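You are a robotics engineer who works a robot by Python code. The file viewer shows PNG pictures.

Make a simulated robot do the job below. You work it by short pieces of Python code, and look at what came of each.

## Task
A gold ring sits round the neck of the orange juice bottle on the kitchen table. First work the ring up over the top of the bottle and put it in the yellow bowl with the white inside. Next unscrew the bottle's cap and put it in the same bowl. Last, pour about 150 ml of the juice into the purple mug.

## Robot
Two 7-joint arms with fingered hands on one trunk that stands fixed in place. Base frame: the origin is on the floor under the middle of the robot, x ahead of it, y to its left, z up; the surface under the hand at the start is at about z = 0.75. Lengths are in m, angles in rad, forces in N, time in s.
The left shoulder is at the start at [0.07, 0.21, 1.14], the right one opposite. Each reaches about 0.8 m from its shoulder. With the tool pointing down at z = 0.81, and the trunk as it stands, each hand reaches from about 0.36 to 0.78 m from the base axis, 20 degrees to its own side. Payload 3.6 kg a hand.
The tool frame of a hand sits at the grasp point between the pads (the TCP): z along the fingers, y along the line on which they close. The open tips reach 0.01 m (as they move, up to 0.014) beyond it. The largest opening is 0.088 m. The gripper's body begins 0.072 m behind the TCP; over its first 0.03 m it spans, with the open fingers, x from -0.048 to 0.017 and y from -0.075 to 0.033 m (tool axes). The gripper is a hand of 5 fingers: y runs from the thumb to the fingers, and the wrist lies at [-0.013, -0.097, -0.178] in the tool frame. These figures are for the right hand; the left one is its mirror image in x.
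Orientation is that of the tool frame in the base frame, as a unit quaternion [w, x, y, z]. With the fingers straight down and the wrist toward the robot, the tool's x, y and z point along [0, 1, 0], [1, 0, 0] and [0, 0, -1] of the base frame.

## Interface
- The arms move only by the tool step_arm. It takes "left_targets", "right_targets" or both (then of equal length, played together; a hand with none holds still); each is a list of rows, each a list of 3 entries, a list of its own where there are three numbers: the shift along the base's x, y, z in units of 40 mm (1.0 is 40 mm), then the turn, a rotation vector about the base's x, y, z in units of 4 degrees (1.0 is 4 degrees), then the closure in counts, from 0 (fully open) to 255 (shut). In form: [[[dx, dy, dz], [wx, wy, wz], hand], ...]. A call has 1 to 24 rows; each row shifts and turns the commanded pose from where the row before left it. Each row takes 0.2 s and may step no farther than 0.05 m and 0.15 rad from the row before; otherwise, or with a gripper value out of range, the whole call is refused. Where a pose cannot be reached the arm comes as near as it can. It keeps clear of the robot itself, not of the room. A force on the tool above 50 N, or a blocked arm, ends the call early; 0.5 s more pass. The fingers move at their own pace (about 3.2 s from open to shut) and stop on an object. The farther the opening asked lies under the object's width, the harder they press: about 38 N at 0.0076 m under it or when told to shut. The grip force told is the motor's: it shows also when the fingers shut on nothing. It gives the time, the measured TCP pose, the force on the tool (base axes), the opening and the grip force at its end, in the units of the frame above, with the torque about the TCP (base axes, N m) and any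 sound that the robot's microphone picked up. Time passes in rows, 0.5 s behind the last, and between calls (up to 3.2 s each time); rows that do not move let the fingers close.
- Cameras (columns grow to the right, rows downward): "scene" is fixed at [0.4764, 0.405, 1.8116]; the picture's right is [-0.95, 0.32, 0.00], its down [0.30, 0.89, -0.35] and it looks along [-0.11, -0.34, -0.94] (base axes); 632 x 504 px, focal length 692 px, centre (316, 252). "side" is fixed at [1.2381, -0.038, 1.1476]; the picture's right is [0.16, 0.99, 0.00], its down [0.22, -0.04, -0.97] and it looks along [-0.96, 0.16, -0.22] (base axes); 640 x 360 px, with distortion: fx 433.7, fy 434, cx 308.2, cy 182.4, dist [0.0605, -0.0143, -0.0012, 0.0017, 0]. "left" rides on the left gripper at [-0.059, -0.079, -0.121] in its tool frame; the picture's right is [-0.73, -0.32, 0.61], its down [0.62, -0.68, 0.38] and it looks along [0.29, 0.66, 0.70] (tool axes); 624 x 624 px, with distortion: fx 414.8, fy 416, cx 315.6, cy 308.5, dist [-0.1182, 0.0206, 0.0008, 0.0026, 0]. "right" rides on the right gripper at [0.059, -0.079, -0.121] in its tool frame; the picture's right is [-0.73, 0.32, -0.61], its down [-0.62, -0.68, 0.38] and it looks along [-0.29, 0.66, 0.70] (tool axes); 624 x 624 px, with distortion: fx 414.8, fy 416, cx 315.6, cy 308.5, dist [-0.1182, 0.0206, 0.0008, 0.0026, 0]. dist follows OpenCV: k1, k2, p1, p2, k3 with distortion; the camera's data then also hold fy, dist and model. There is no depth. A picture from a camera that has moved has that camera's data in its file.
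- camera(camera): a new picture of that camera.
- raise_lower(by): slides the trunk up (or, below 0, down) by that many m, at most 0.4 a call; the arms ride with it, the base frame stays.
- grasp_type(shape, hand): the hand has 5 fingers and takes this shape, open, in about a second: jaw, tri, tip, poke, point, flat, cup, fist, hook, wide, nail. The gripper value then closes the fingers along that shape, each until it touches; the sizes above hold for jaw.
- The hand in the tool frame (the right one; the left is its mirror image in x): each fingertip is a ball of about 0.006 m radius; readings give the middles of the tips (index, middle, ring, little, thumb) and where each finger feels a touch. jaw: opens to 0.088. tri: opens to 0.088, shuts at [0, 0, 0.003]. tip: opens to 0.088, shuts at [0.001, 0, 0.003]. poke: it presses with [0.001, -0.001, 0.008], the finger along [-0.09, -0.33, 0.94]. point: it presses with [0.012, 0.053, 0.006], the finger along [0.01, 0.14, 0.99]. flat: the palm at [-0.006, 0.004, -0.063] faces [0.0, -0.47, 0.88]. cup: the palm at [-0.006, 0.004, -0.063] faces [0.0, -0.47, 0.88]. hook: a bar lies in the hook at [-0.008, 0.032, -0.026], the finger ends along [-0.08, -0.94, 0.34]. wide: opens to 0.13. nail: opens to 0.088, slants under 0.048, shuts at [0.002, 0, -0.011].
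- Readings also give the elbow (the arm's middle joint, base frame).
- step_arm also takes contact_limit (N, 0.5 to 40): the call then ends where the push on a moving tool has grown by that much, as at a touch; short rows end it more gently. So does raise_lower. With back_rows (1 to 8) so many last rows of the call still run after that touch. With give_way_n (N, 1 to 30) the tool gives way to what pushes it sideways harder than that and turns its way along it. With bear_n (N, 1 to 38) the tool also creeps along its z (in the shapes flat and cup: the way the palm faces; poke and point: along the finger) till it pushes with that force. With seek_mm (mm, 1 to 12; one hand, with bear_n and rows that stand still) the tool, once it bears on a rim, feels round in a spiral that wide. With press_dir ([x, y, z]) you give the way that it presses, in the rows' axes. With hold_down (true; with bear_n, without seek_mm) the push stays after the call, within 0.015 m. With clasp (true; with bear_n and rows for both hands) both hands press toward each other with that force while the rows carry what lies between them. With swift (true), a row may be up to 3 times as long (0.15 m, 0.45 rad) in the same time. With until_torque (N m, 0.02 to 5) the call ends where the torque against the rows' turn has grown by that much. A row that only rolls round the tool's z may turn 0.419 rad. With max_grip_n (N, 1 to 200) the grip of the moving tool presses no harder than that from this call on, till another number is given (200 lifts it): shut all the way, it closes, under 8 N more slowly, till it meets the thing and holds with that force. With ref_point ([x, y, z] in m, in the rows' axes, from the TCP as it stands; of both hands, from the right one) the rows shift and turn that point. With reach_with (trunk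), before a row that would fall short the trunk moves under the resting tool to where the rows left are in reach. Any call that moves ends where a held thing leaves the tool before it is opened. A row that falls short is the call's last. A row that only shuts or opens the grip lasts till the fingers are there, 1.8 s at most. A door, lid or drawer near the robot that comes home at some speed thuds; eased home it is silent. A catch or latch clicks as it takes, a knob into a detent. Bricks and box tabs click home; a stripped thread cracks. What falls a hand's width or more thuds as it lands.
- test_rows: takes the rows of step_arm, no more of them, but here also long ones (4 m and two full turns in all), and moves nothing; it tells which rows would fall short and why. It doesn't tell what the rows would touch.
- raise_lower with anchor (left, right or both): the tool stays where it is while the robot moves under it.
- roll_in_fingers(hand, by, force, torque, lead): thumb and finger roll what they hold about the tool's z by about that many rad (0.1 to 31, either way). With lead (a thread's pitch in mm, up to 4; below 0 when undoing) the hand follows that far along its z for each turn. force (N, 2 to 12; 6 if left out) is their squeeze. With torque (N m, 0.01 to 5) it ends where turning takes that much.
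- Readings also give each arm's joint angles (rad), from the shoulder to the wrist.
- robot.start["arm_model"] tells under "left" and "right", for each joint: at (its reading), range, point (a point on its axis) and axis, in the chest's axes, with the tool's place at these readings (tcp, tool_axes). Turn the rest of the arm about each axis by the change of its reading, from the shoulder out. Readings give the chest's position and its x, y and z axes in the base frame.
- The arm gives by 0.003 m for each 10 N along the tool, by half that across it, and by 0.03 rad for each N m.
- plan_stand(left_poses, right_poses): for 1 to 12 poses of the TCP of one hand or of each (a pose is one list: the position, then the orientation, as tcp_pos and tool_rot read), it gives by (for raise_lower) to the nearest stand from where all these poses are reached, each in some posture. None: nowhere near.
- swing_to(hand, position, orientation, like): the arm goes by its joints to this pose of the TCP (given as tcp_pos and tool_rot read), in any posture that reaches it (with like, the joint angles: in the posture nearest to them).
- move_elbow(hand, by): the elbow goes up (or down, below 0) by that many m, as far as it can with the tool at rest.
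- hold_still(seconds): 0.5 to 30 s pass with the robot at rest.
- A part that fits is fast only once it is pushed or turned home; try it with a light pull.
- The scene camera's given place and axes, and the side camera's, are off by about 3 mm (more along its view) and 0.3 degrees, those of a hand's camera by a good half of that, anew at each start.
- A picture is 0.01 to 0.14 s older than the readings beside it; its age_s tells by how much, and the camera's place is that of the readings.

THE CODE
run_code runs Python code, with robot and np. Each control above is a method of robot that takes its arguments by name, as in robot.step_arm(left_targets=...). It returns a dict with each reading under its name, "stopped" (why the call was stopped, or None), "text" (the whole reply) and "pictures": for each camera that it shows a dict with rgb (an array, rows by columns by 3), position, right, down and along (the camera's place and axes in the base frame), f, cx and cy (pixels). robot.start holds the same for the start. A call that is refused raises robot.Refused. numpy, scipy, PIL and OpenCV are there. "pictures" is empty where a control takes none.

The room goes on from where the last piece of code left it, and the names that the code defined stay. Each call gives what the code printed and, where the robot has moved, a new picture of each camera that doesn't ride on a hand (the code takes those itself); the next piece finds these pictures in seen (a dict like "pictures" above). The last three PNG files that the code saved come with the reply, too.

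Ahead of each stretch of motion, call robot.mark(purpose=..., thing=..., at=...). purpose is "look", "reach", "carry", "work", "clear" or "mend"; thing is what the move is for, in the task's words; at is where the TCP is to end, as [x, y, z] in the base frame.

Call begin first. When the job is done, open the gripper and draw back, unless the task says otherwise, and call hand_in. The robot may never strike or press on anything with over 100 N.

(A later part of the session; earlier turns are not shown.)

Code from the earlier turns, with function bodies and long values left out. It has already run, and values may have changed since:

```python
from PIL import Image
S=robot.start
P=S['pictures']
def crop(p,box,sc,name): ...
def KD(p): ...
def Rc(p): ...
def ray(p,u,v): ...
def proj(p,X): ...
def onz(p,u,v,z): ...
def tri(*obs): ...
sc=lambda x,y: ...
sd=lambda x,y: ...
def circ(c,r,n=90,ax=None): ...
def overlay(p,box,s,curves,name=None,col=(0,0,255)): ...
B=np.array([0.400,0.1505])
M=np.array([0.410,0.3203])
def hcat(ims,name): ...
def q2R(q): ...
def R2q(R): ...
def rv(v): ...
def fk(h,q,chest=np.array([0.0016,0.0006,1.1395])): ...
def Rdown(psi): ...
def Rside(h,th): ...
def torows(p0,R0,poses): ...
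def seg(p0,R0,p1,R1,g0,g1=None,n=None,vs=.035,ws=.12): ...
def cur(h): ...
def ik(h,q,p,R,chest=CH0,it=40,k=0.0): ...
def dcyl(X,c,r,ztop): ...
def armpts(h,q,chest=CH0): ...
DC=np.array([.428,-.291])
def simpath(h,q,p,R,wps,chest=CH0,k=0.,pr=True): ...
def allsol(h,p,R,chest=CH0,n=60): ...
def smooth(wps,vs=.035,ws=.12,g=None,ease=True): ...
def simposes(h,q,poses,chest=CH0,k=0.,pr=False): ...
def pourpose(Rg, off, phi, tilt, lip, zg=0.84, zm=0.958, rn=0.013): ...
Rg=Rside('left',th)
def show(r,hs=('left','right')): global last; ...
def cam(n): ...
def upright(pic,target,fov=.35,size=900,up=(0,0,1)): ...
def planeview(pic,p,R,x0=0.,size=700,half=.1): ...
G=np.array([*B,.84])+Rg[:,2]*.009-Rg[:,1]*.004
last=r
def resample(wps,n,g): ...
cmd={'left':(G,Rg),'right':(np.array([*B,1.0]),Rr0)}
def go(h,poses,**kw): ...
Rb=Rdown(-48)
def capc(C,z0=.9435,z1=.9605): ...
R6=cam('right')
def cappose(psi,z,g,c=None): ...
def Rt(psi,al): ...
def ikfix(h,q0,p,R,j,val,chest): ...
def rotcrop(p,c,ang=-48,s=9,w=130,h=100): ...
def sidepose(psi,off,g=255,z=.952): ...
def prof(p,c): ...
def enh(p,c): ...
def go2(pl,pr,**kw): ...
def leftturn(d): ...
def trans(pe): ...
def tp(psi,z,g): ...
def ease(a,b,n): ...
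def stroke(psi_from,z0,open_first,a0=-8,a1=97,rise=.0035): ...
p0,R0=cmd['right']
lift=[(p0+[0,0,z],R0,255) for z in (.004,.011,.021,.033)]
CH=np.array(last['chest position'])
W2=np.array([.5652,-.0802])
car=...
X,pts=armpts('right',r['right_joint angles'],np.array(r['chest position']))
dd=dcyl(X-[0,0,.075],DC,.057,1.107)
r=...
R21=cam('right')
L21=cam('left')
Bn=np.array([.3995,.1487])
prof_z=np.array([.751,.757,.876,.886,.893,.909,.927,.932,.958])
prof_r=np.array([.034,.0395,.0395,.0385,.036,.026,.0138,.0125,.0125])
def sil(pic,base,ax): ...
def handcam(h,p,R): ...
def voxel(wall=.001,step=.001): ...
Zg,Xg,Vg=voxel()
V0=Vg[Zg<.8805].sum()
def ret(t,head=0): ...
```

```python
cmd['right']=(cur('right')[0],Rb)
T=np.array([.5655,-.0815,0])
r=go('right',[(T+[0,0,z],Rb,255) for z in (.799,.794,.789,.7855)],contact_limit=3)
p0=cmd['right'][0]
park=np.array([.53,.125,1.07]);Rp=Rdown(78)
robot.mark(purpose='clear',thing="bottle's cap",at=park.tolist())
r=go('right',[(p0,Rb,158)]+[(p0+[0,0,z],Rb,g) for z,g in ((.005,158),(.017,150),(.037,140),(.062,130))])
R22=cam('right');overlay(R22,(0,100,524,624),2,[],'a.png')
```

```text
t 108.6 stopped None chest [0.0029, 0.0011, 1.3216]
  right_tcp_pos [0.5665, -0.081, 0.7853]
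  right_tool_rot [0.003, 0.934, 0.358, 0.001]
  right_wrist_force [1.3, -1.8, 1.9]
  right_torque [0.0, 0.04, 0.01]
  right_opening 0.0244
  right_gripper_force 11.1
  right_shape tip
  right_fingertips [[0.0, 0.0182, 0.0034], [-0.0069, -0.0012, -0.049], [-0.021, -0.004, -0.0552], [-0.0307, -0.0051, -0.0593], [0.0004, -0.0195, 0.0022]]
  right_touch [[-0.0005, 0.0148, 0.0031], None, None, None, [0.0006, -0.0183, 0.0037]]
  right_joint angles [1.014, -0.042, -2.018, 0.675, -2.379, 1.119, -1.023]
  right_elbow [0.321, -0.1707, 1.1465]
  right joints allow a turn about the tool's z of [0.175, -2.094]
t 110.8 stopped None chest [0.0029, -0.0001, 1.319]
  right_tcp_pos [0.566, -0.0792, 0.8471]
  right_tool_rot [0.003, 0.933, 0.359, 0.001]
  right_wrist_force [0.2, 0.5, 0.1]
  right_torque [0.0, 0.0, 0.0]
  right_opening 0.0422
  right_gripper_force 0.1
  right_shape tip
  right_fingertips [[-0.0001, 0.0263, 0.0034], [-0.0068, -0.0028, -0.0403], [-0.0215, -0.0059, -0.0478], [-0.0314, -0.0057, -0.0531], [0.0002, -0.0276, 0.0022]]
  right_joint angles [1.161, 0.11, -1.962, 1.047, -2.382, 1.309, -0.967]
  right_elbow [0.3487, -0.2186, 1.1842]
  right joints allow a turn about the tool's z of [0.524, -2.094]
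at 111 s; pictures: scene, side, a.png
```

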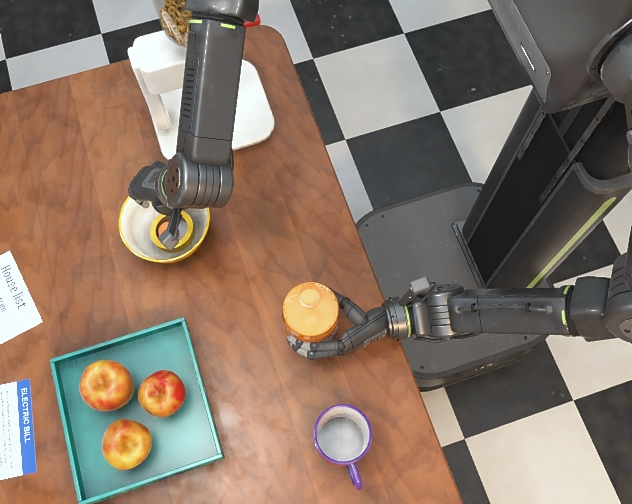

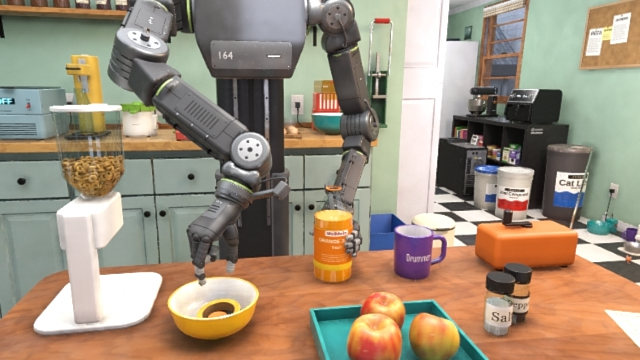

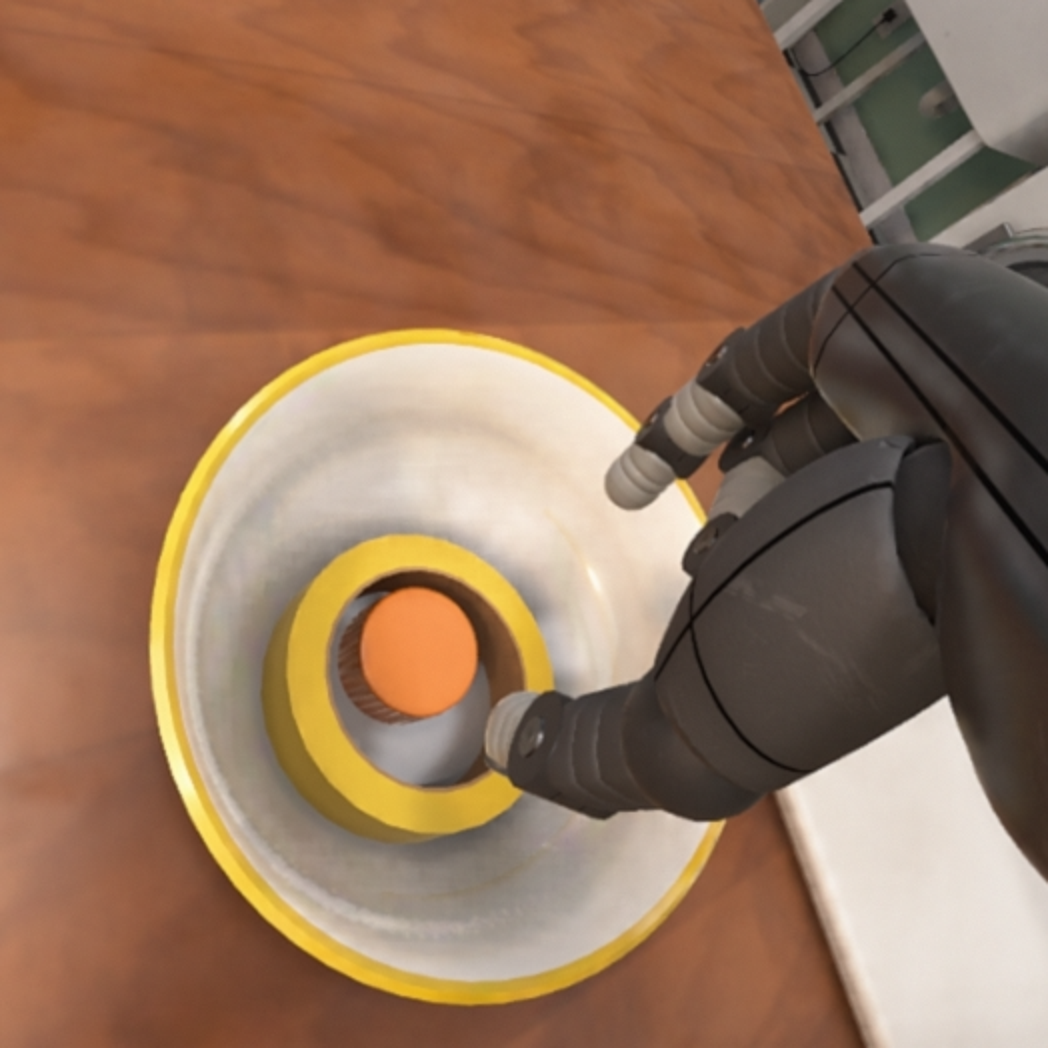

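```python
pl0,Rl0=cur('left');cmd['left']=(pl0,Rg)
phi=62;dv=np.array([np.cos(np.radians(phi)),np.sin(np.radians(phi)),0]);axv=np.cross([0,0,1.],dv)
offL=pl0-np.array([*Bn,pl0[2]])
def pp(t,lip): return pourpose(Rg,offL,phi,t,lip,zg=pl0[2],zm=.958,rn=.0125)
lipxy=M-dv[:2]*.010
pend,Rend=pp(58,[*(lipxy-dv[:2]*.008),.915]);print(pend)
pr=smooth([cmd['right'],([.56,-.06,.96],Rdown(-40)),([.545,.03,1.05],Rdown(15)),(park,Rp)],g=[130,60,0,0],ws=.125)
n=len(pr);print(n)
s=np.arange(1,n+1)/n
sm=lambda x:(lambda y:y*y*(3-2*y))(np.clip(x,0,1))
pl=[]
for x in s:
    f=sm((x-.12)/.88);z=pl0[2]+.04*sm(x/.35)+(pend[2]-pl0[2]-.04)*sm((x-.5)/.5)
    p=pl0+(pend-pl0)*f;p[2]=z;t=58*f
    pl.append((p,rv(axv*np.radians(t))@Rg,255))
    print(p.round(3),round(t,1),'low %.3f'%(z-.091*np.cos(np.radians(t))-.04*np.sin(np.radians(t))),end=' | ')
t=robot.test_rows(left_targets=torows(*cmd['left'],pl),right_targets=torows(*cmd['right'],pr))['text'];print(t)
t2=robot.test_rows(left_targets=torows(*cmd['left'],pl[::2]+[(*pp(a,[*lipxy,.868]),255) for a in (70,76,82,88)]))['text'];print(t2)
o=simposes('right',last['right_joint angles'],pr,np.array(last['chest position']));print(o[:3])
if t.startswith('every') and t2.startswith('every') and n<=24:
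    robot.mark(purpose='carry',thing='orange juice bottle',at=pend.tolist())
    r=go2(pl,pr)
    L23=cam('left');R23=cam('right')
    overlay(L23,(0,0,624,624),1.6,[circ([*M,.8423],.04)],'a.png');overlay(R23,(0,0,624,624),1.6,[circ([*M,.8423],.04)],'b.png')
```

```text
[0.3568 0.2056 0.8674]
21
[0.403 0.142 0.843] 0.0 low 0.752 | [0.403 0.142 0.848] 0.0 low 0.757 | [0.403 0.142 0.856] 0.1 low 0.764 | [0.403 0.143 0.864] 1.1 low 0.772 | [0.401 0.145 0.871] 2.9 low 0.778 | [0.399 0.147 0.877] 5.4 low 0.783 | [0.397 0.151 0.881] 8.6 low 0.785 | [0.394 0.155 0.881] 12.3 low 0.784 | [0.39  0.16  0.881] 16.4 low 0.782 | [0.387 0.165 0.881] 20.8 low 0.782 | [0.383 0.17  0.881] 25.4 low 0.782 | [0.379 0.175 0.88 ] 30.1 low 0.781 | [0.375 0.18  0.879] 34.8 low 0.782 | [0.372 0.185 0.877] 39.3 low 0.782 | [0.368 0.19  0.876] 43.6 low 0.782 | [0.365 0.194 0.874] 47.6 low 0.783 | [0.362 0.198 0.872] 51.0 low 0.784 | [0.36  0.201 0.87 ] 53.9 low 0.784 | [0.358 0.204 0.869] 56.1 low 0.785 | [0.357 0.205 0.868] 57.5 low 0.785 | [0.357 0.206 0.867] 58.0 low 0.785 | right hand would fall short: row 19, 20, 21 (row 19: joint 7 at its end (1 is at the shoulder); short by 0.005 m and 0.052 rad; another posture of the arm reaches the last pose; with reach_with the robot looks for a place from which the rows are in reach)
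left fingertips at the last pose, as now bent (base frame): [[0.381, 0.221, 0.834], [0.376, 0.209, 0.829], [0.369, 0.201, 0.82], [0.352, 0.203, 0.806], [0.338, 0.191, 0.9]]
right fingertips at the last pose, as now bent (base frame): [[0.537, 0.152, 1.065], [0.537, 0.121, 1.109], [0.55, 0.115, 1.117], [0.56, 0.113, 1.123], [0.525, 0.098, 1.066]]
every row is in reach
left fingertips at the last pose, as now bent (base frame): [[0.371, 0.202, 0.839], [0.366, 0.189, 0.841], [0.357, 0.179, 0.838], [0.337, 0.175, 0.829], [0.347, 0.207, 0.919]]
(array([ 1.3916,  0.1255, -1.5339,  1.2527, -1.5644,  0.906 , -3.002 ]), np.float64(0.07353657584256633), np.float64(0.13226566642881027))
at 111 s; pictures: scene, side
```

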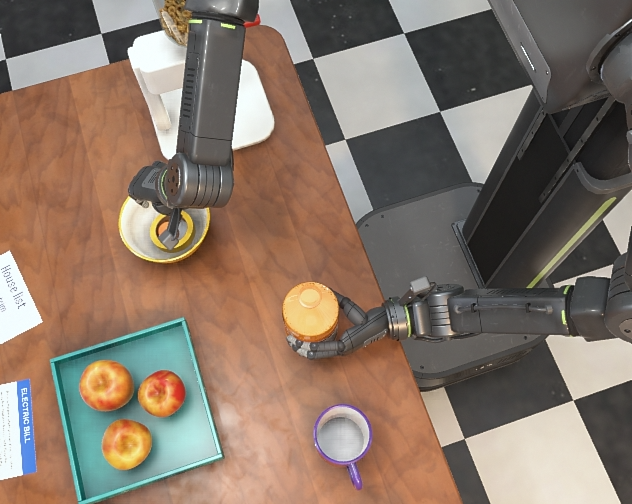

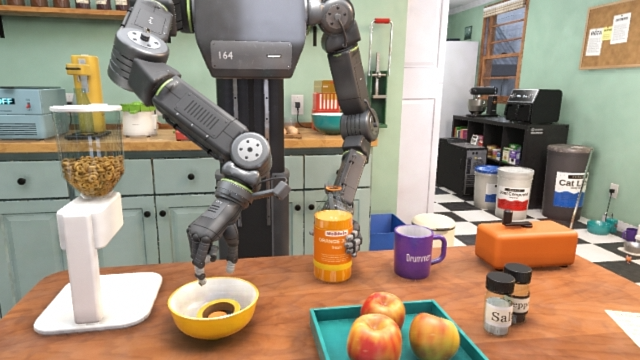

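```python
for tc in ([.53,.15,1.07],[.52,.17,1.08],[.50,.13,1.08]):
  for psi,a in ((60,0),(55,-10),(45,-18),(35,-25)):
    Rp=Rt(psi,a);c=handcam('right',np.array(tc),Rp)
    pr=smooth([cmd['right'],([.56,-.06,.96],Rdown(-40)),([.545,.04,1.05],Rt(8,a*.4)),(tc,Rp)],g=[130,60,0,0],ws=.125)
    t=robot.test_rows(right_targets=torows(*cmd['right'],pr))['text'].split('\n')[0][:80]
    o=simposes('right',last['right_joint angles'],pr,np.array(last['chest position']))
    print(tc,psi,a,c['position'].round(3),proj(c,[[*M,.842]]).round(0),len(pr),t,o[0].round(2))
```

```text
[0.53, 0.15, 1.07] 60 0 [0.439 0.111 1.19 ] [[ 10. 234.]] 19 every row is in reach [ 1.62  0.04 -1.89  1.33 -1.64  0.66 -2.81]
[0.53, 0.15, 1.07] 55 -10 [0.454 0.106 1.199] [[ 27. 290.]] 18 every row is in reach [ 1.56  0.08 -1.82  1.28 -1.51  0.66 -2.85]
[0.53, 0.15, 1.07] 45 -18 [0.46  0.107 1.203] [[ 24. 348.]] 17 every row is in reach [ 1.55  0.11 -1.83  1.31 -1.54  0.61 -2.61]
[0.53, 0.15, 1.07] 35 -25 [0.463 0.107 1.204] [[ 25. 407.]] 16 every row is in reach [ 1.56  0.15 -1.86  1.38 -1.66  0.53 -2.29]
[0.52, 0.17, 1.08] 60 0 [0.429 0.131 1.2  ] [[ 17. 263.]] 19 every row is in reach [ 1.63 -0.   -1.87  1.32 -1.66  0.69 -2.76]
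[0.52, 0.17, 1.08] 55 -10 [0.444 0.126 1.209] [[ 38. 317.]] 18 every row is in reach [ 1.58  0.03 -1.81  1.27 -1.53  0.68 -2.79]
[0.52, 0.17, 1.08] 45 -18 [0.45  0.127 1.213] [[ 41. 371.]] 17 every row is in reach [ 1.57  0.07 -1.82  1.31 -1.57  0.63 -2.54]
[0.52, 0.17, 1.08] 35 -25 [0.453 0.127 1.214] [[ 47. 427.]] 16 every row is in reach [ 1.57  0.11 -1.84  1.38 -1.71  0.55 -2.22]
[0.5, 0.13, 1.08] 60 0 [0.409 0.091 1.2  ] [[ 52. 230.]] 19 every row is in reach [ 1.69  0.13 -1.92  1.54 -1.74  0.65 -2.63]
[0.5, 0.13, 1.08] 55 -10 [0.424 0.086 1.209] [[ 66. 280.]] 18 every row is in reach [ 1.64  0.17 -1.88  1.5  -1.6   0.63 -2.67]
[0.5, 0.13, 1.08] 45 -18 [0.43  0.087 1.213] [[ 60. 329.]] 17 every row is in reach [ 1.62  0.21 -1.88  1.53 -1.65  0.58 -2.42]
[0.5, 0.13, 1.08] 35 -25 [0.433 0.087 1.214] [[ 56. 381.]] 16 every row is in reach [ 1.61  0.24 -1.89  1.58 -1.81  0.53 -2.09]
at 111 s; pictures: scene, side
```

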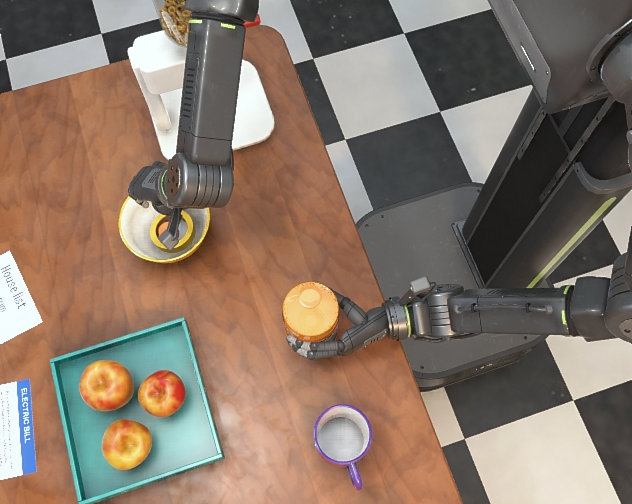

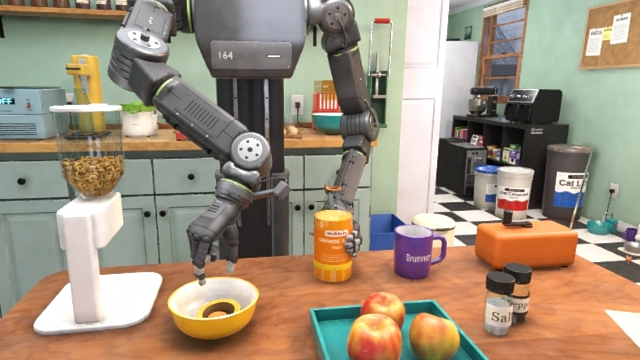

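```python
park=np.array([.50,.17,1.09]);Rp=Rt(50,-22)
pr=resample([cmd['right'],([.56,-.06,.96],Rdown(-40)),([.545,.04,1.06],Rt(6,-9)),(park,Rp)],len(pl),[130,60,0,0])
t=robot.test_rows(left_targets=torows(*cmd['left'],pl),right_targets=torows(*cmd['right'],pr))['text'];print(t)
if t.startswith('every'):
    robot.mark(purpose='carry',thing='orange juice bottle',at=pend.tolist())
    r=go2(pl,pr)
    L23=cam('left');R23=cam('right')
    overlay(L23,(0,0,624,624),1.6,[circ([*M,.8423],.04)],'a.png');overlay(R23,(0,0,624,624),1.6,[circ([*M,.8423],.04)],'b.png')
```

```text
every row is in reach
left fingertips at the last pose, as now bent (base frame): [[0.381, 0.221, 0.834], [0.376, 0.209, 0.829], [0.369, 0.201, 0.82], [0.352, 0.203, 0.806], [0.338, 0.191, 0.9]]
right fingertips at the last pose, as now bent (base frame): [[0.517, 0.192, 1.086], [0.515, 0.154, 1.124], [0.525, 0.142, 1.126], [0.534, 0.134, 1.128], [0.482, 0.15, 1.086]]
t 116.3 stopped None chest [0.0033, 0.0013, 1.3215]
  left_tcp_pos [0.3548, 0.2053, 0.8669]
  left_tool_rot [0.541, -0.104, 0.603, -0.577]
  left_wrist_force [-0.2, 0.2, -6.7]
  left_torque [0.07, -0.13, -0.03]
  left_opening 0.0706
  left_gripper_force 38.5
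  left_shape wide
  left_fingertips [[-0.0046, 0.0447, 0.001], [0.0091, 0.0411, 0.004], [0.0235, 0.0441, 0.0002], [0.036, 0.047, -0.0171], [0.0033, -0.0386, 0.0035]]
  left_touch [[-0.006, 0.0416, -0.018], [0.0084, 0.0411, 0.0009], [0.0233, 0.0408, -0.0024], [0.0396, 0.0311, -0.0445], [-0.0007, -0.0351, -0.0205]]
  left_joint angles [-0.443, 0.712, -0.6, 1.696, 1.192, 0.492, 1.847]
  left_elbow [-0.0136, 0.3996, 1.0882]
  right_tcp_pos [0.5001, 0.1705, 1.0896]
  right_tool_rot [-0.181, 0.337, 0.922, 0.066]
  right_wrist_force [0.0, 0.1, -0.4]
  right_torque [0.0, 0.01, -0.01]
  right_opening 0.0792
  right_gripper_force 0.1
  right_shape tip
  right_fingertips [[0.0004, 0.0459, 0.0042], [-0.0082, -0.0032, -0.04], [-0.021, -0.0061, -0.0459], [-0.03, -0.0065, -0.0515], [0.0004, -0.05, 0.0008]]
  right_joint angles [1.583, 0.11, -1.815, 1.372, -1.414, 0.599, -2.69]
  right_elbow [0.3781, -0.2136, 1.3184]
  left joints allow a turn about the tool's z of [1.396, -0.698]
  right joints allow a turn about the tool's z of [1.571, -0.175]
at 117 s; pictures: scene, side, a.png, b.png
```

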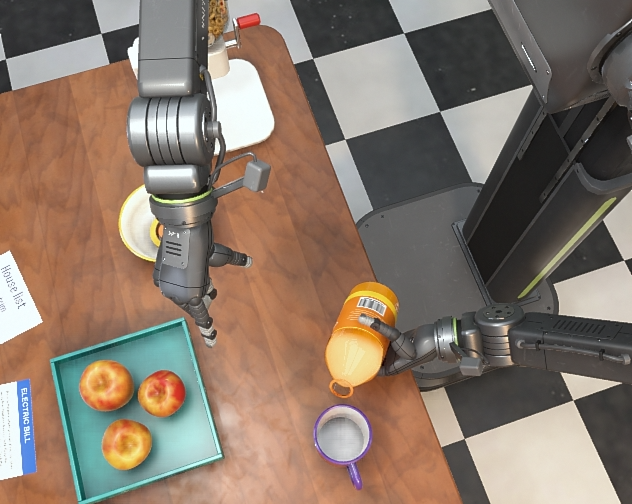

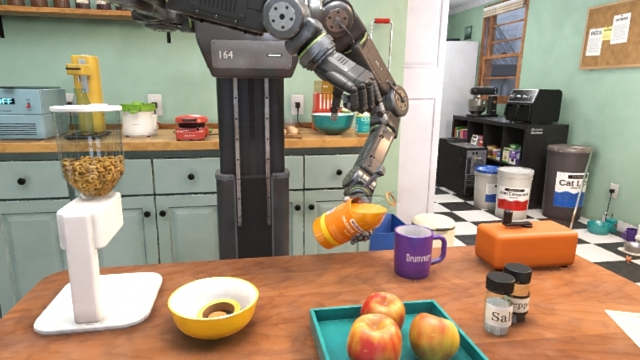

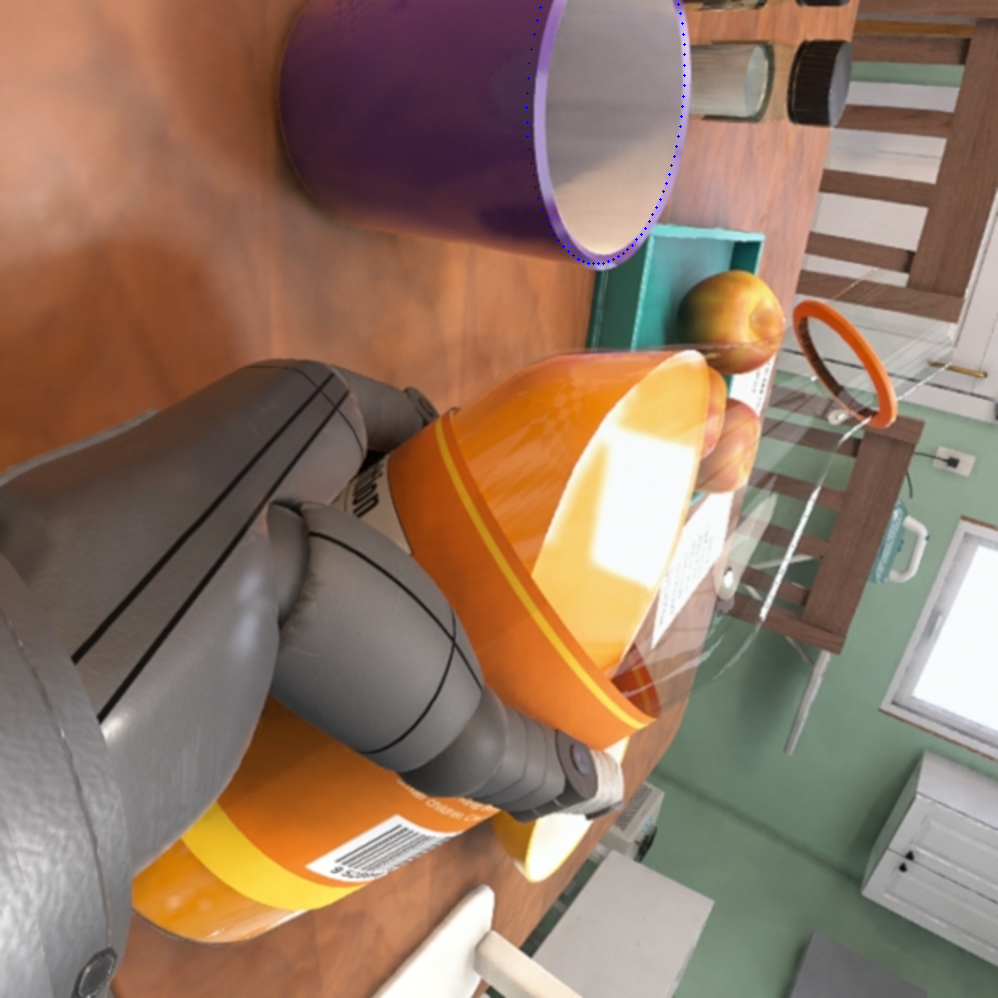

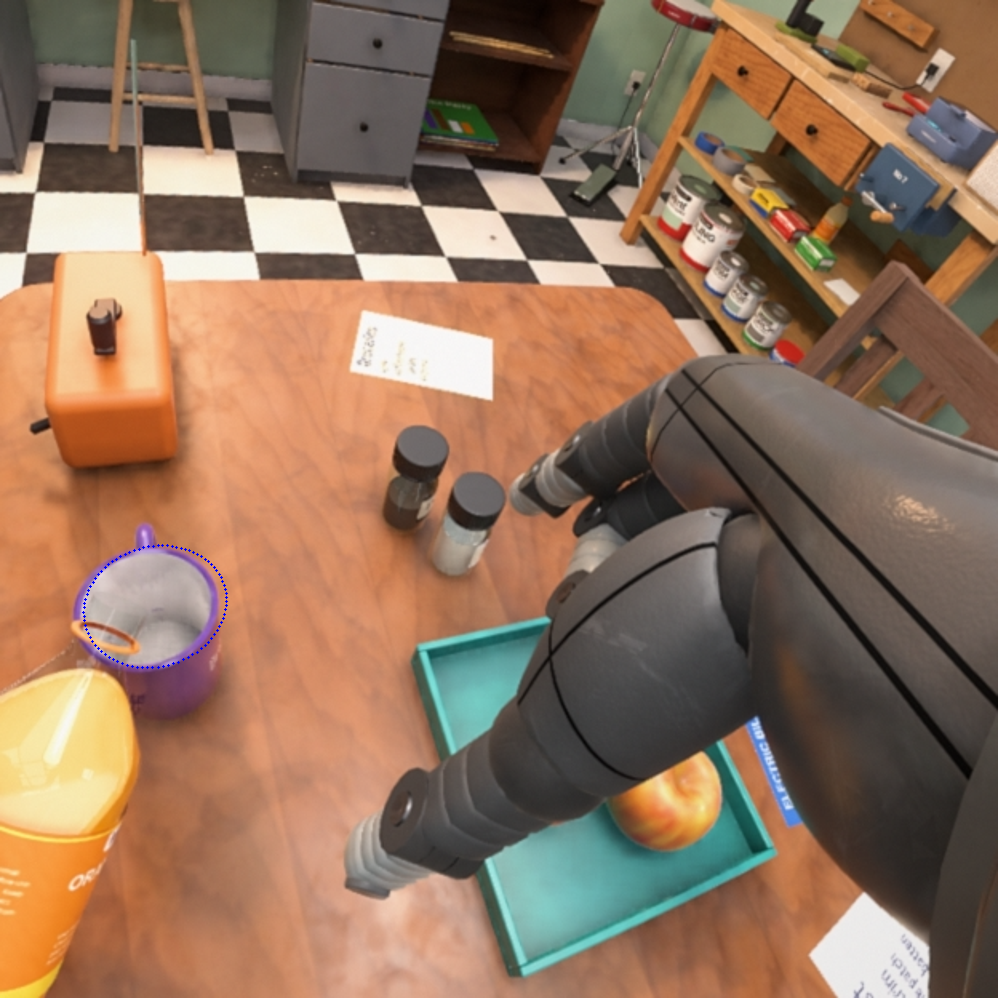

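```python
Sc=seen['scene'];Sd=seen['side']
col,res=tri((Sc,341.5,388.2),(L23,528,226.7),(R23,65.3+2.5,398.3-.5),(Sd,393.5,200));print(col,res)
pL,RL=cur('left')
gp=pL+RL@np.array([0.0,.003,-.009])
ax=(col-gp);print(np.linalg.norm(ax));ax/=np.linalg.norm(ax);print('tilt',np.degrees(np.arccos(ax[2])),'head',np.degrees(np.arctan2(ax[1],ax[0])))
def frame(ax):
    y=np.cross([0,0,1.],ax);y/=np.linalg.norm(y);return np.c_[np.cross(y,ax),y,ax]
ZC=.9395
def bcurves(col,ax):
    F=frame(ax);return [circ(col+ax*(z-ZC),r_,70,F) for z,r_ in ((.757,.0395),(.778,.04),(.863,.04),(.893,.036),(.9395,.0155),(.958,.0125))]
cs=bcurves(col,ax)
hcat([overlay(Sc,(300,270,420,470),5,cs),overlay(Sd,(300,170,450,290),7,cs)],'a.png')
hcat([overlay(L23,(0,100,624,624),1.8,cs),overlay(R23,(0,320,180,624),3.2,cs)],'b.png')
```

```text
[0.3962 0.2728 0.9099] [np.float64(0.001728337183315388), np.float64(0.002860311903631009), np.float64(0.0038530327816423014), np.float64(0.0067768507319077255)]
0.09071843203070434
tilt 58.2658089408445 head 52.581491190092095
at 117 s; pictures: a.png, b.png
```

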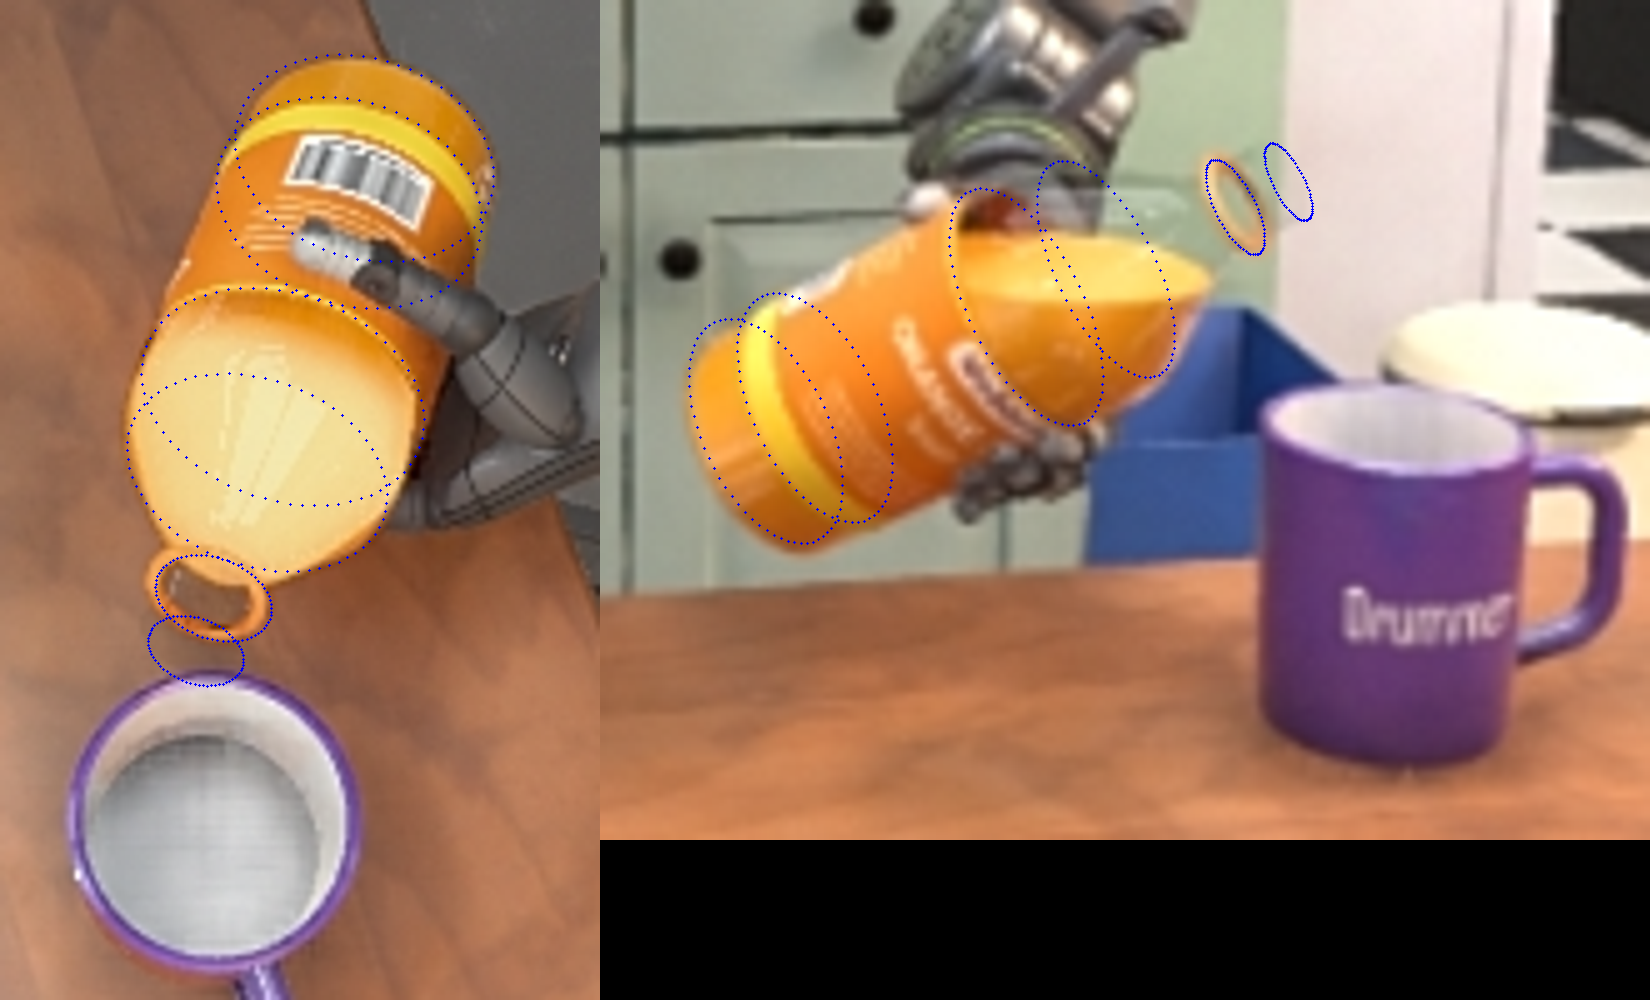

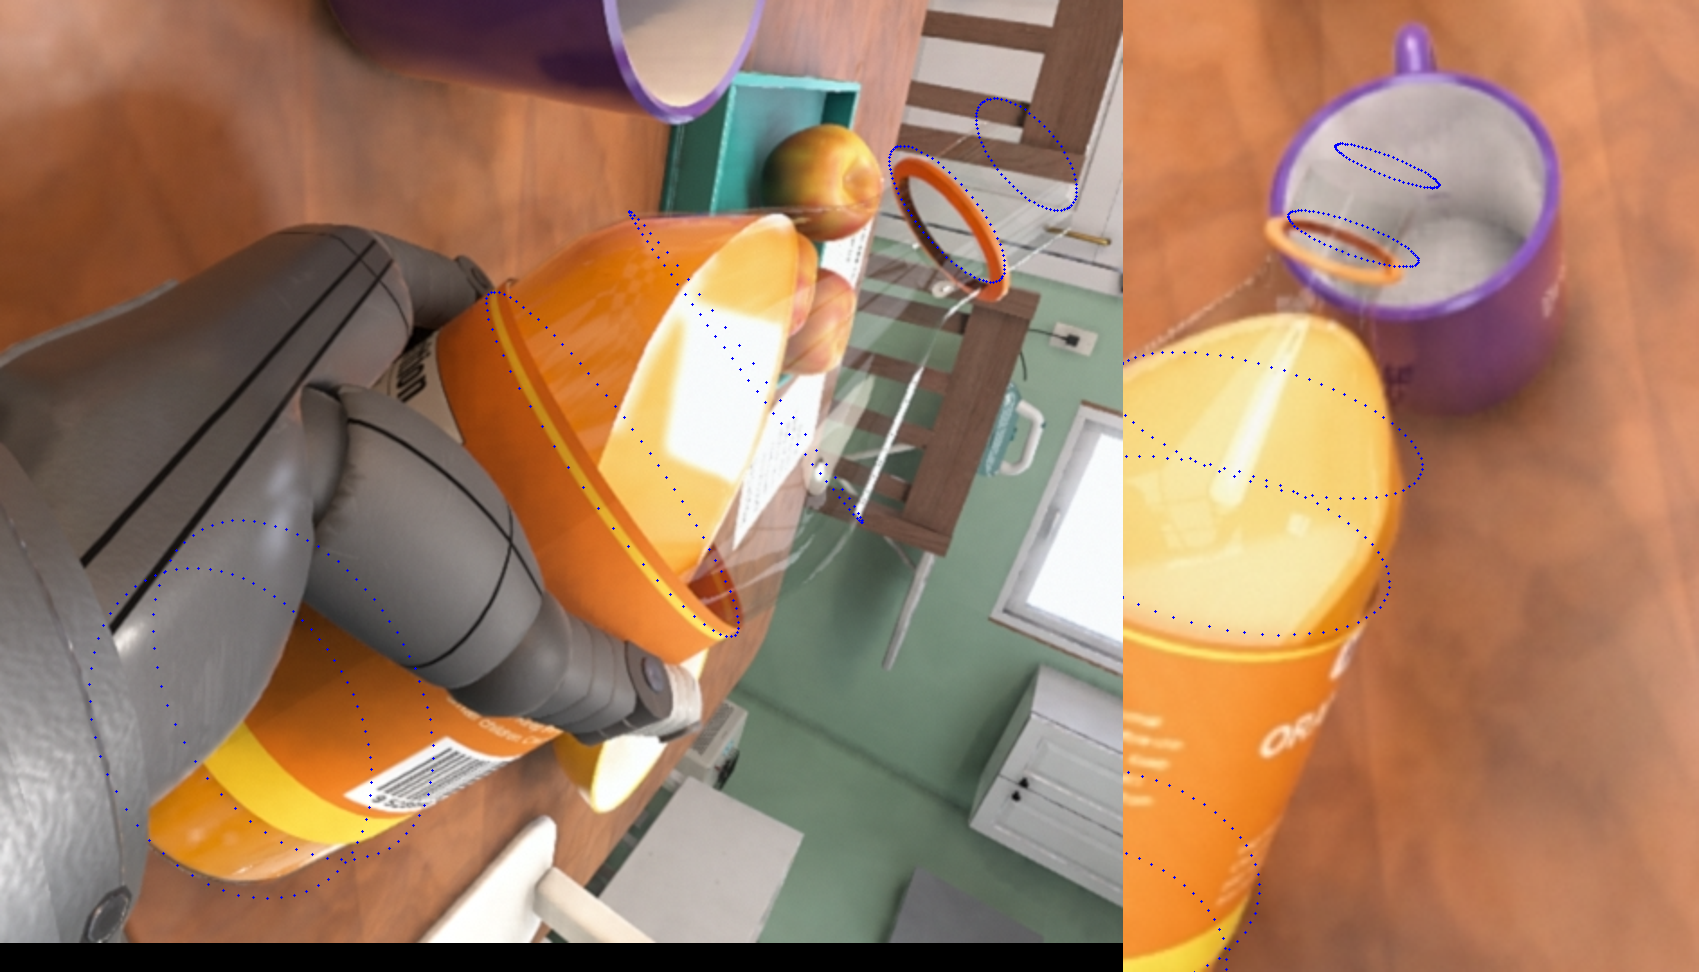

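```python
def allcams(): return {n:cam(n) for n in ('scene','side','left','right')}
A=allcams()
print(robot.camera(camera='left')['text'])
d=np.abs(A['left']['rgb'].astype(int)-L23['rgb'].astype(int)).astype(np.uint8)
hcat([Image.fromarray(L21['rgb']),Image.fromarray(A['left']['rgb']),Image.fromarray(np.clip(d.astype(int)*3,0,255).astype(np.uint8))],'a.png')
hcat([overlay(A['scene'],(320,365,365,410),10,[]),overlay(A['side'],(368,175,413,220),10,[]),overlay(A['right'],(35,370,95,430),7.5,[]),overlay(A['left'],(483,182,573,272),5,[])],'b.png')
```

```text
taken
at 119 s; pictures: a.png, b.png
```

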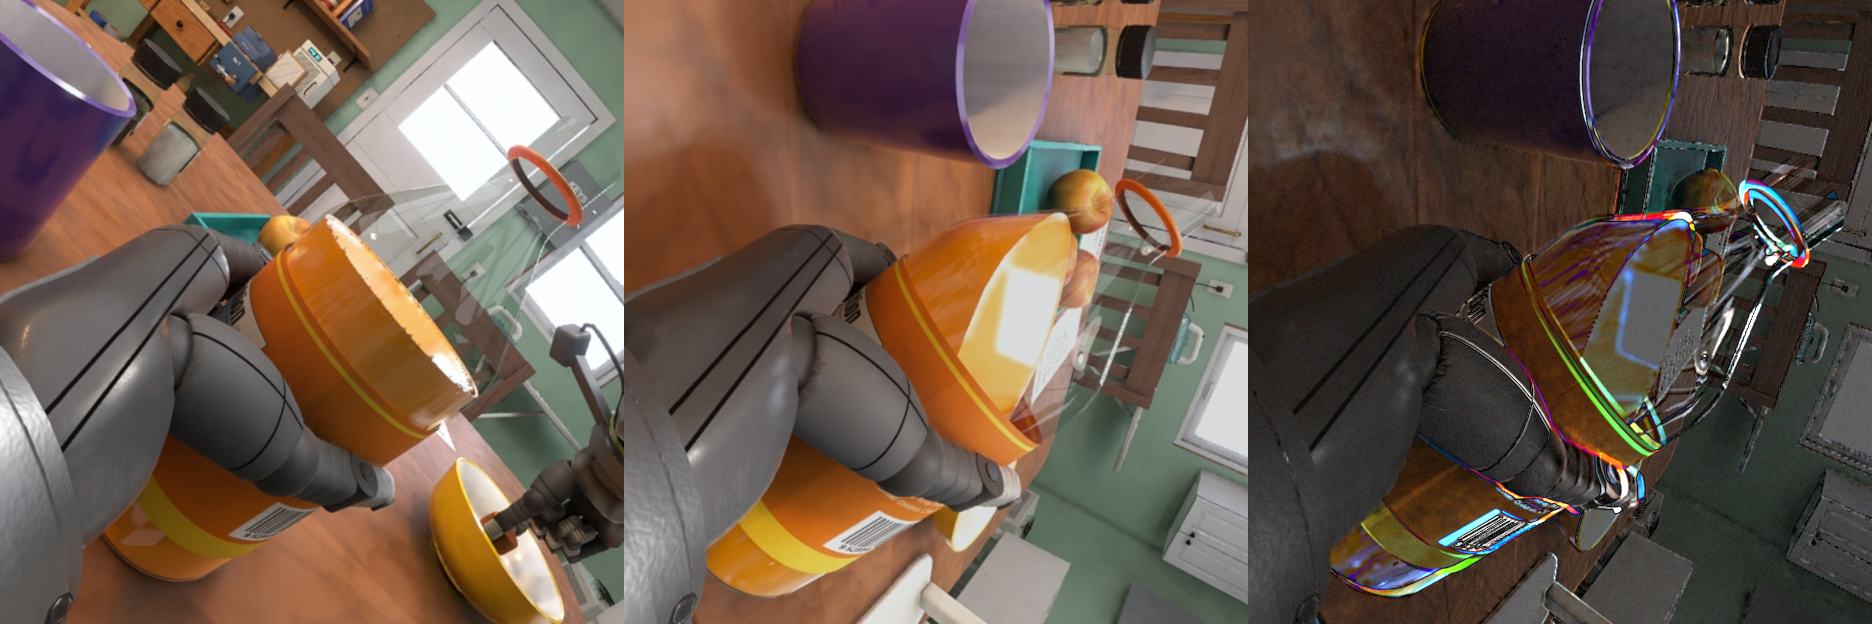

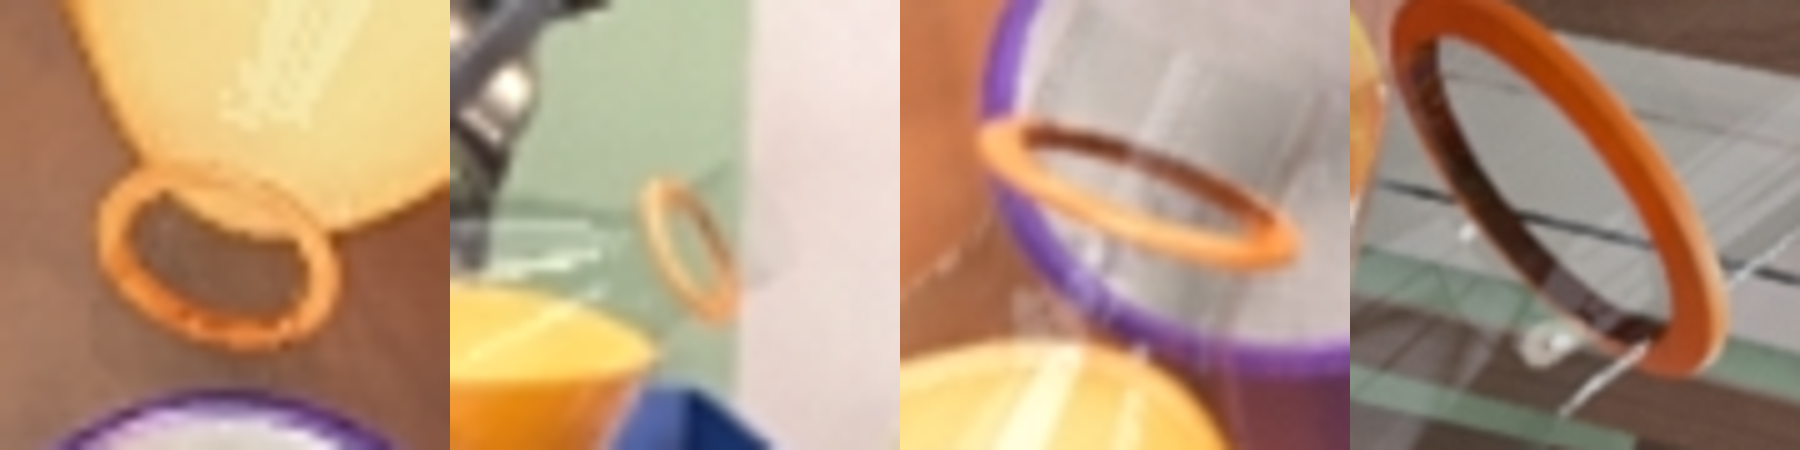

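```python
A2=allcams()
d=np.abs(A2['left']['rgb'].astype(int)-A['left']['rgb'].astype(int))
hcat([Image.fromarray(A2['left']['rgb']),Image.fromarray(np.clip(d*3,0,255).astype(np.uint8))],'a.png')
hcat([overlay(A2['scene'],(320,365,365,410),10,[]),overlay(A2['side'],(368,175,413,220),10,[]),overlay(A2['right'],(35,370,95,430),7.5,[]),overlay(A2['left'],(473,172,563,262),5,[])],'b.png')
print(tri((A['scene'],320+22-.5,365+25.5-.5),(A['side'],368+23.8-.5,175+25-.5),(A['left'],483+208/5-.5,182+180/5-.5)))
print(A['left']['position'],A2['left']['position'],L23['position'])
```

```text
(array([0.3977, 0.2736, 0.9097]), [np.float64(0.0004128937941191125), np.float64(0.0008268438376282664), np.float64(0.0004494428038470029)])
[0.2453 0.2953 0.9322] [0.2453 0.2953 0.9322] [0.2449 0.2953 0.9321]
at 121 s; pictures: a.png, b.png
```

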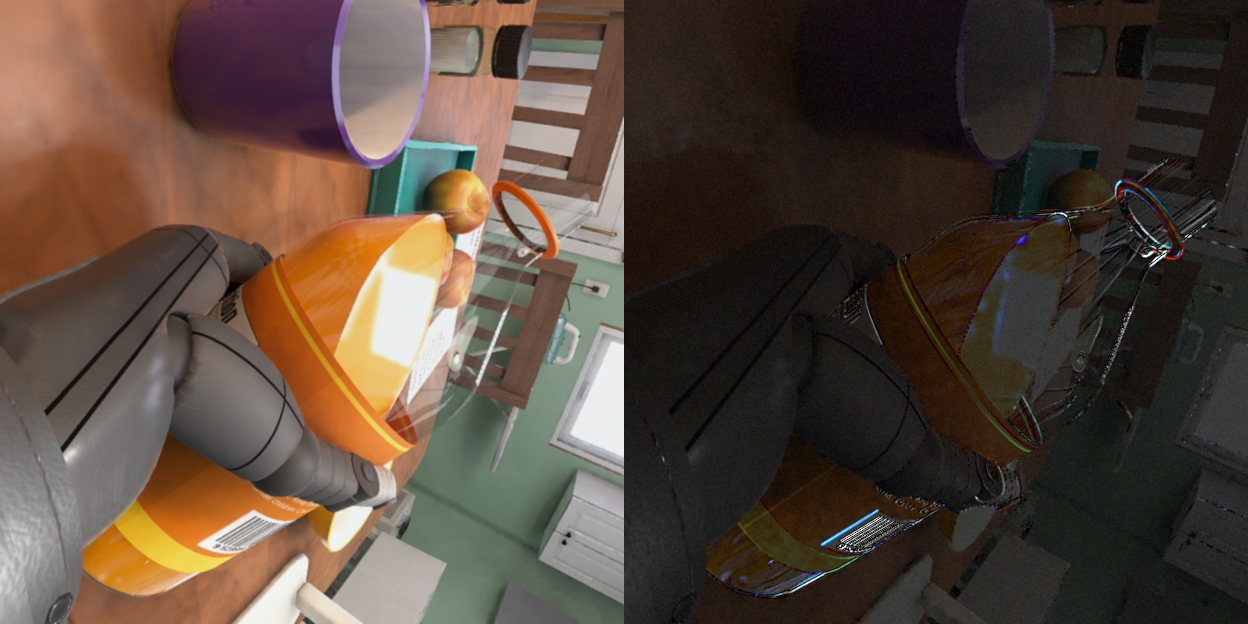

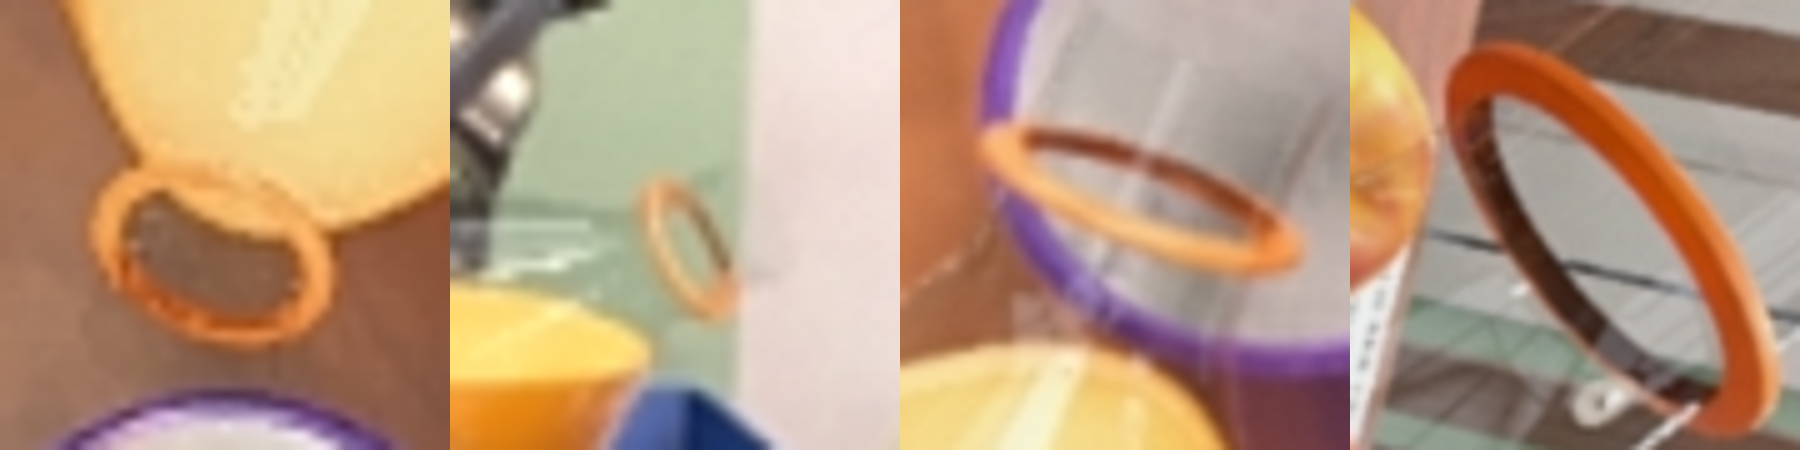

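```python
col=np.array([.3987,.2731,.9097])
pL,RL=cur('left');gp=pL+RL@np.array([0.0,.003,-.008])
ax=(col-gp);ax/=np.linalg.norm(ax)
colT=RL.T@(col-pL);axT=RL.T@ax;print(colT,axT,RL[:,2])
def lipof(p,R):
    a=R@axT;c=p+R@colT;F=frame(a);return c+a*.0185+F[:,0]*.0125,a
def angs(a): return np.degrees(np.arccos(a[2])),np.degrees(np.arctan2(a[1],a[0]))
print(lipof(pL,RL),angs(ax))
def pose_for(Rref,tilt,head,lip,roll=0):
    a0=Rref@axT;F0=frame(a0)
    a=np.array([np.sin(np.radians(tilt))*np.cos(np.radians(head)),np.sin(np.radians(tilt))*np.sin(np.radians(head)),np.cos(np.radians(tilt))])
    R=rv(a*np.radians(roll))@frame(a)@F0.T@Rref
    l,_=lipof(np.zeros(3),R);return np.array(lip)-l,R
t0,h0=angs(ax);l0,_=lipof(pL,RL)
hd=54;dv=np.array([np.cos(np.radians(hd)),np.sin(np.radians(hd))])
Mm=np.array([.4105,.3205])
l1=np.array([*(Mm-dv*.009+[-.001,.001]),.872])
rolls={ro:pose_for(RL,70,hd,l1,ro)[1][2,2] for ro in (-12,12)};print(rolls);ro=max(rolls,key=rolls.get)
cmd['left']=(pL,RL)
ps=[]
for f in sm(np.arange(1,9)/8):
    l=l0+(l1-l0)*f;l[:2]=l0[:2]+(l1-l0)[:2]*min(1,f*1.3)
    ps.append((*pose_for(RL,t0+(70-t0)*f,h0+(hd-h0)*f,l,ro*f),255))
t=robot.test_rows(left_targets=torows(pL,RL,ps+[(*pose_for(RL,88,hd,l1,ro),255)]))['text'];print(t)
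if t.startswith('every'):
    robot.mark(purpose='work',thing='orange juice into the purple mug',at=ps[-1][0].tolist())
    r=go('left',ps)
A=allcams();p,R=cur('left');cs=bcurves(p+R@colT,R@axT)+[np.array([lipof(p,R)[0]]),circ([*Mm,.8423],.04)]
hcat([overlay(A['scene'],(300,300,440,480),5,cs),overlay(A['side'],(300,170,450,290),7,cs)],'a.png')
hcat([overlay(A['left'],(0,0,624,624),1.5,cs),overlay(A['right'],(0,320,180,520),4.6,cs)],'b.png')
```

```text
[-0.0909  0.0085  0.0051] [-0.988   0.0597  0.1426] [ 0.7724 -0.5833  0.2512]
(array([0.4124, 0.2907, 0.9085]), array([0.5282, 0.6762, 0.5135])) (np.float64(59.09953187673452), np.float64(52.00565910764759))
{-12: np.float64(0.4284808653149741), 12: np.float64(0.05031191206325422)}
every row is in reach
left fingertips at the last pose, as now bent (base frame): [[0.365, 0.218, 0.847], [0.36, 0.204, 0.85], [0.352, 0.194, 0.848], [0.333, 0.188, 0.835], [0.333, 0.226, 0.924]]
t 125.2 stopped None chest [0.0034, 0.0014, 1.3215]
  left_tcp_pos [0.346, 0.2224, 0.8518]
  left_tool_rot [-0.518, 0.147, -0.516, 0.666]
  left_wrist_force [0.8, 1.0, -6.2]
  left_torque [0.06, -0.15, -0.01]
  left_opening 0.0699
  left_gripper_force 38.0
  left_shape wide
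  left_fingertips [[-0.005, 0.0459, 0.0017], [0.0105, 0.0412, 0.0039], [0.0225, 0.0429, 0.0014], [0.0368, 0.0511, -0.0186], [-0.0011, -0.0392, 0.0033]]
  left_touch [[-0.0056, 0.0407, -0.0171], [0.0087, 0.0384, 0.0008], [0.023, 0.0392, -0.001], [0.0392, 0.0289, -0.0432], [-0.0013, -0.0364, -0.0007]]
  left_joint angles [-0.265, 0.789, -0.864, 1.473, 0.946, 0.757, 2.423]
  left_elbow [0.0261, 0.4105, 1.0919]
  left joints allow a turn about the tool's z of [1.222, -0.349]
at 126 s; pictures: scene, side, a.png, b.png
```

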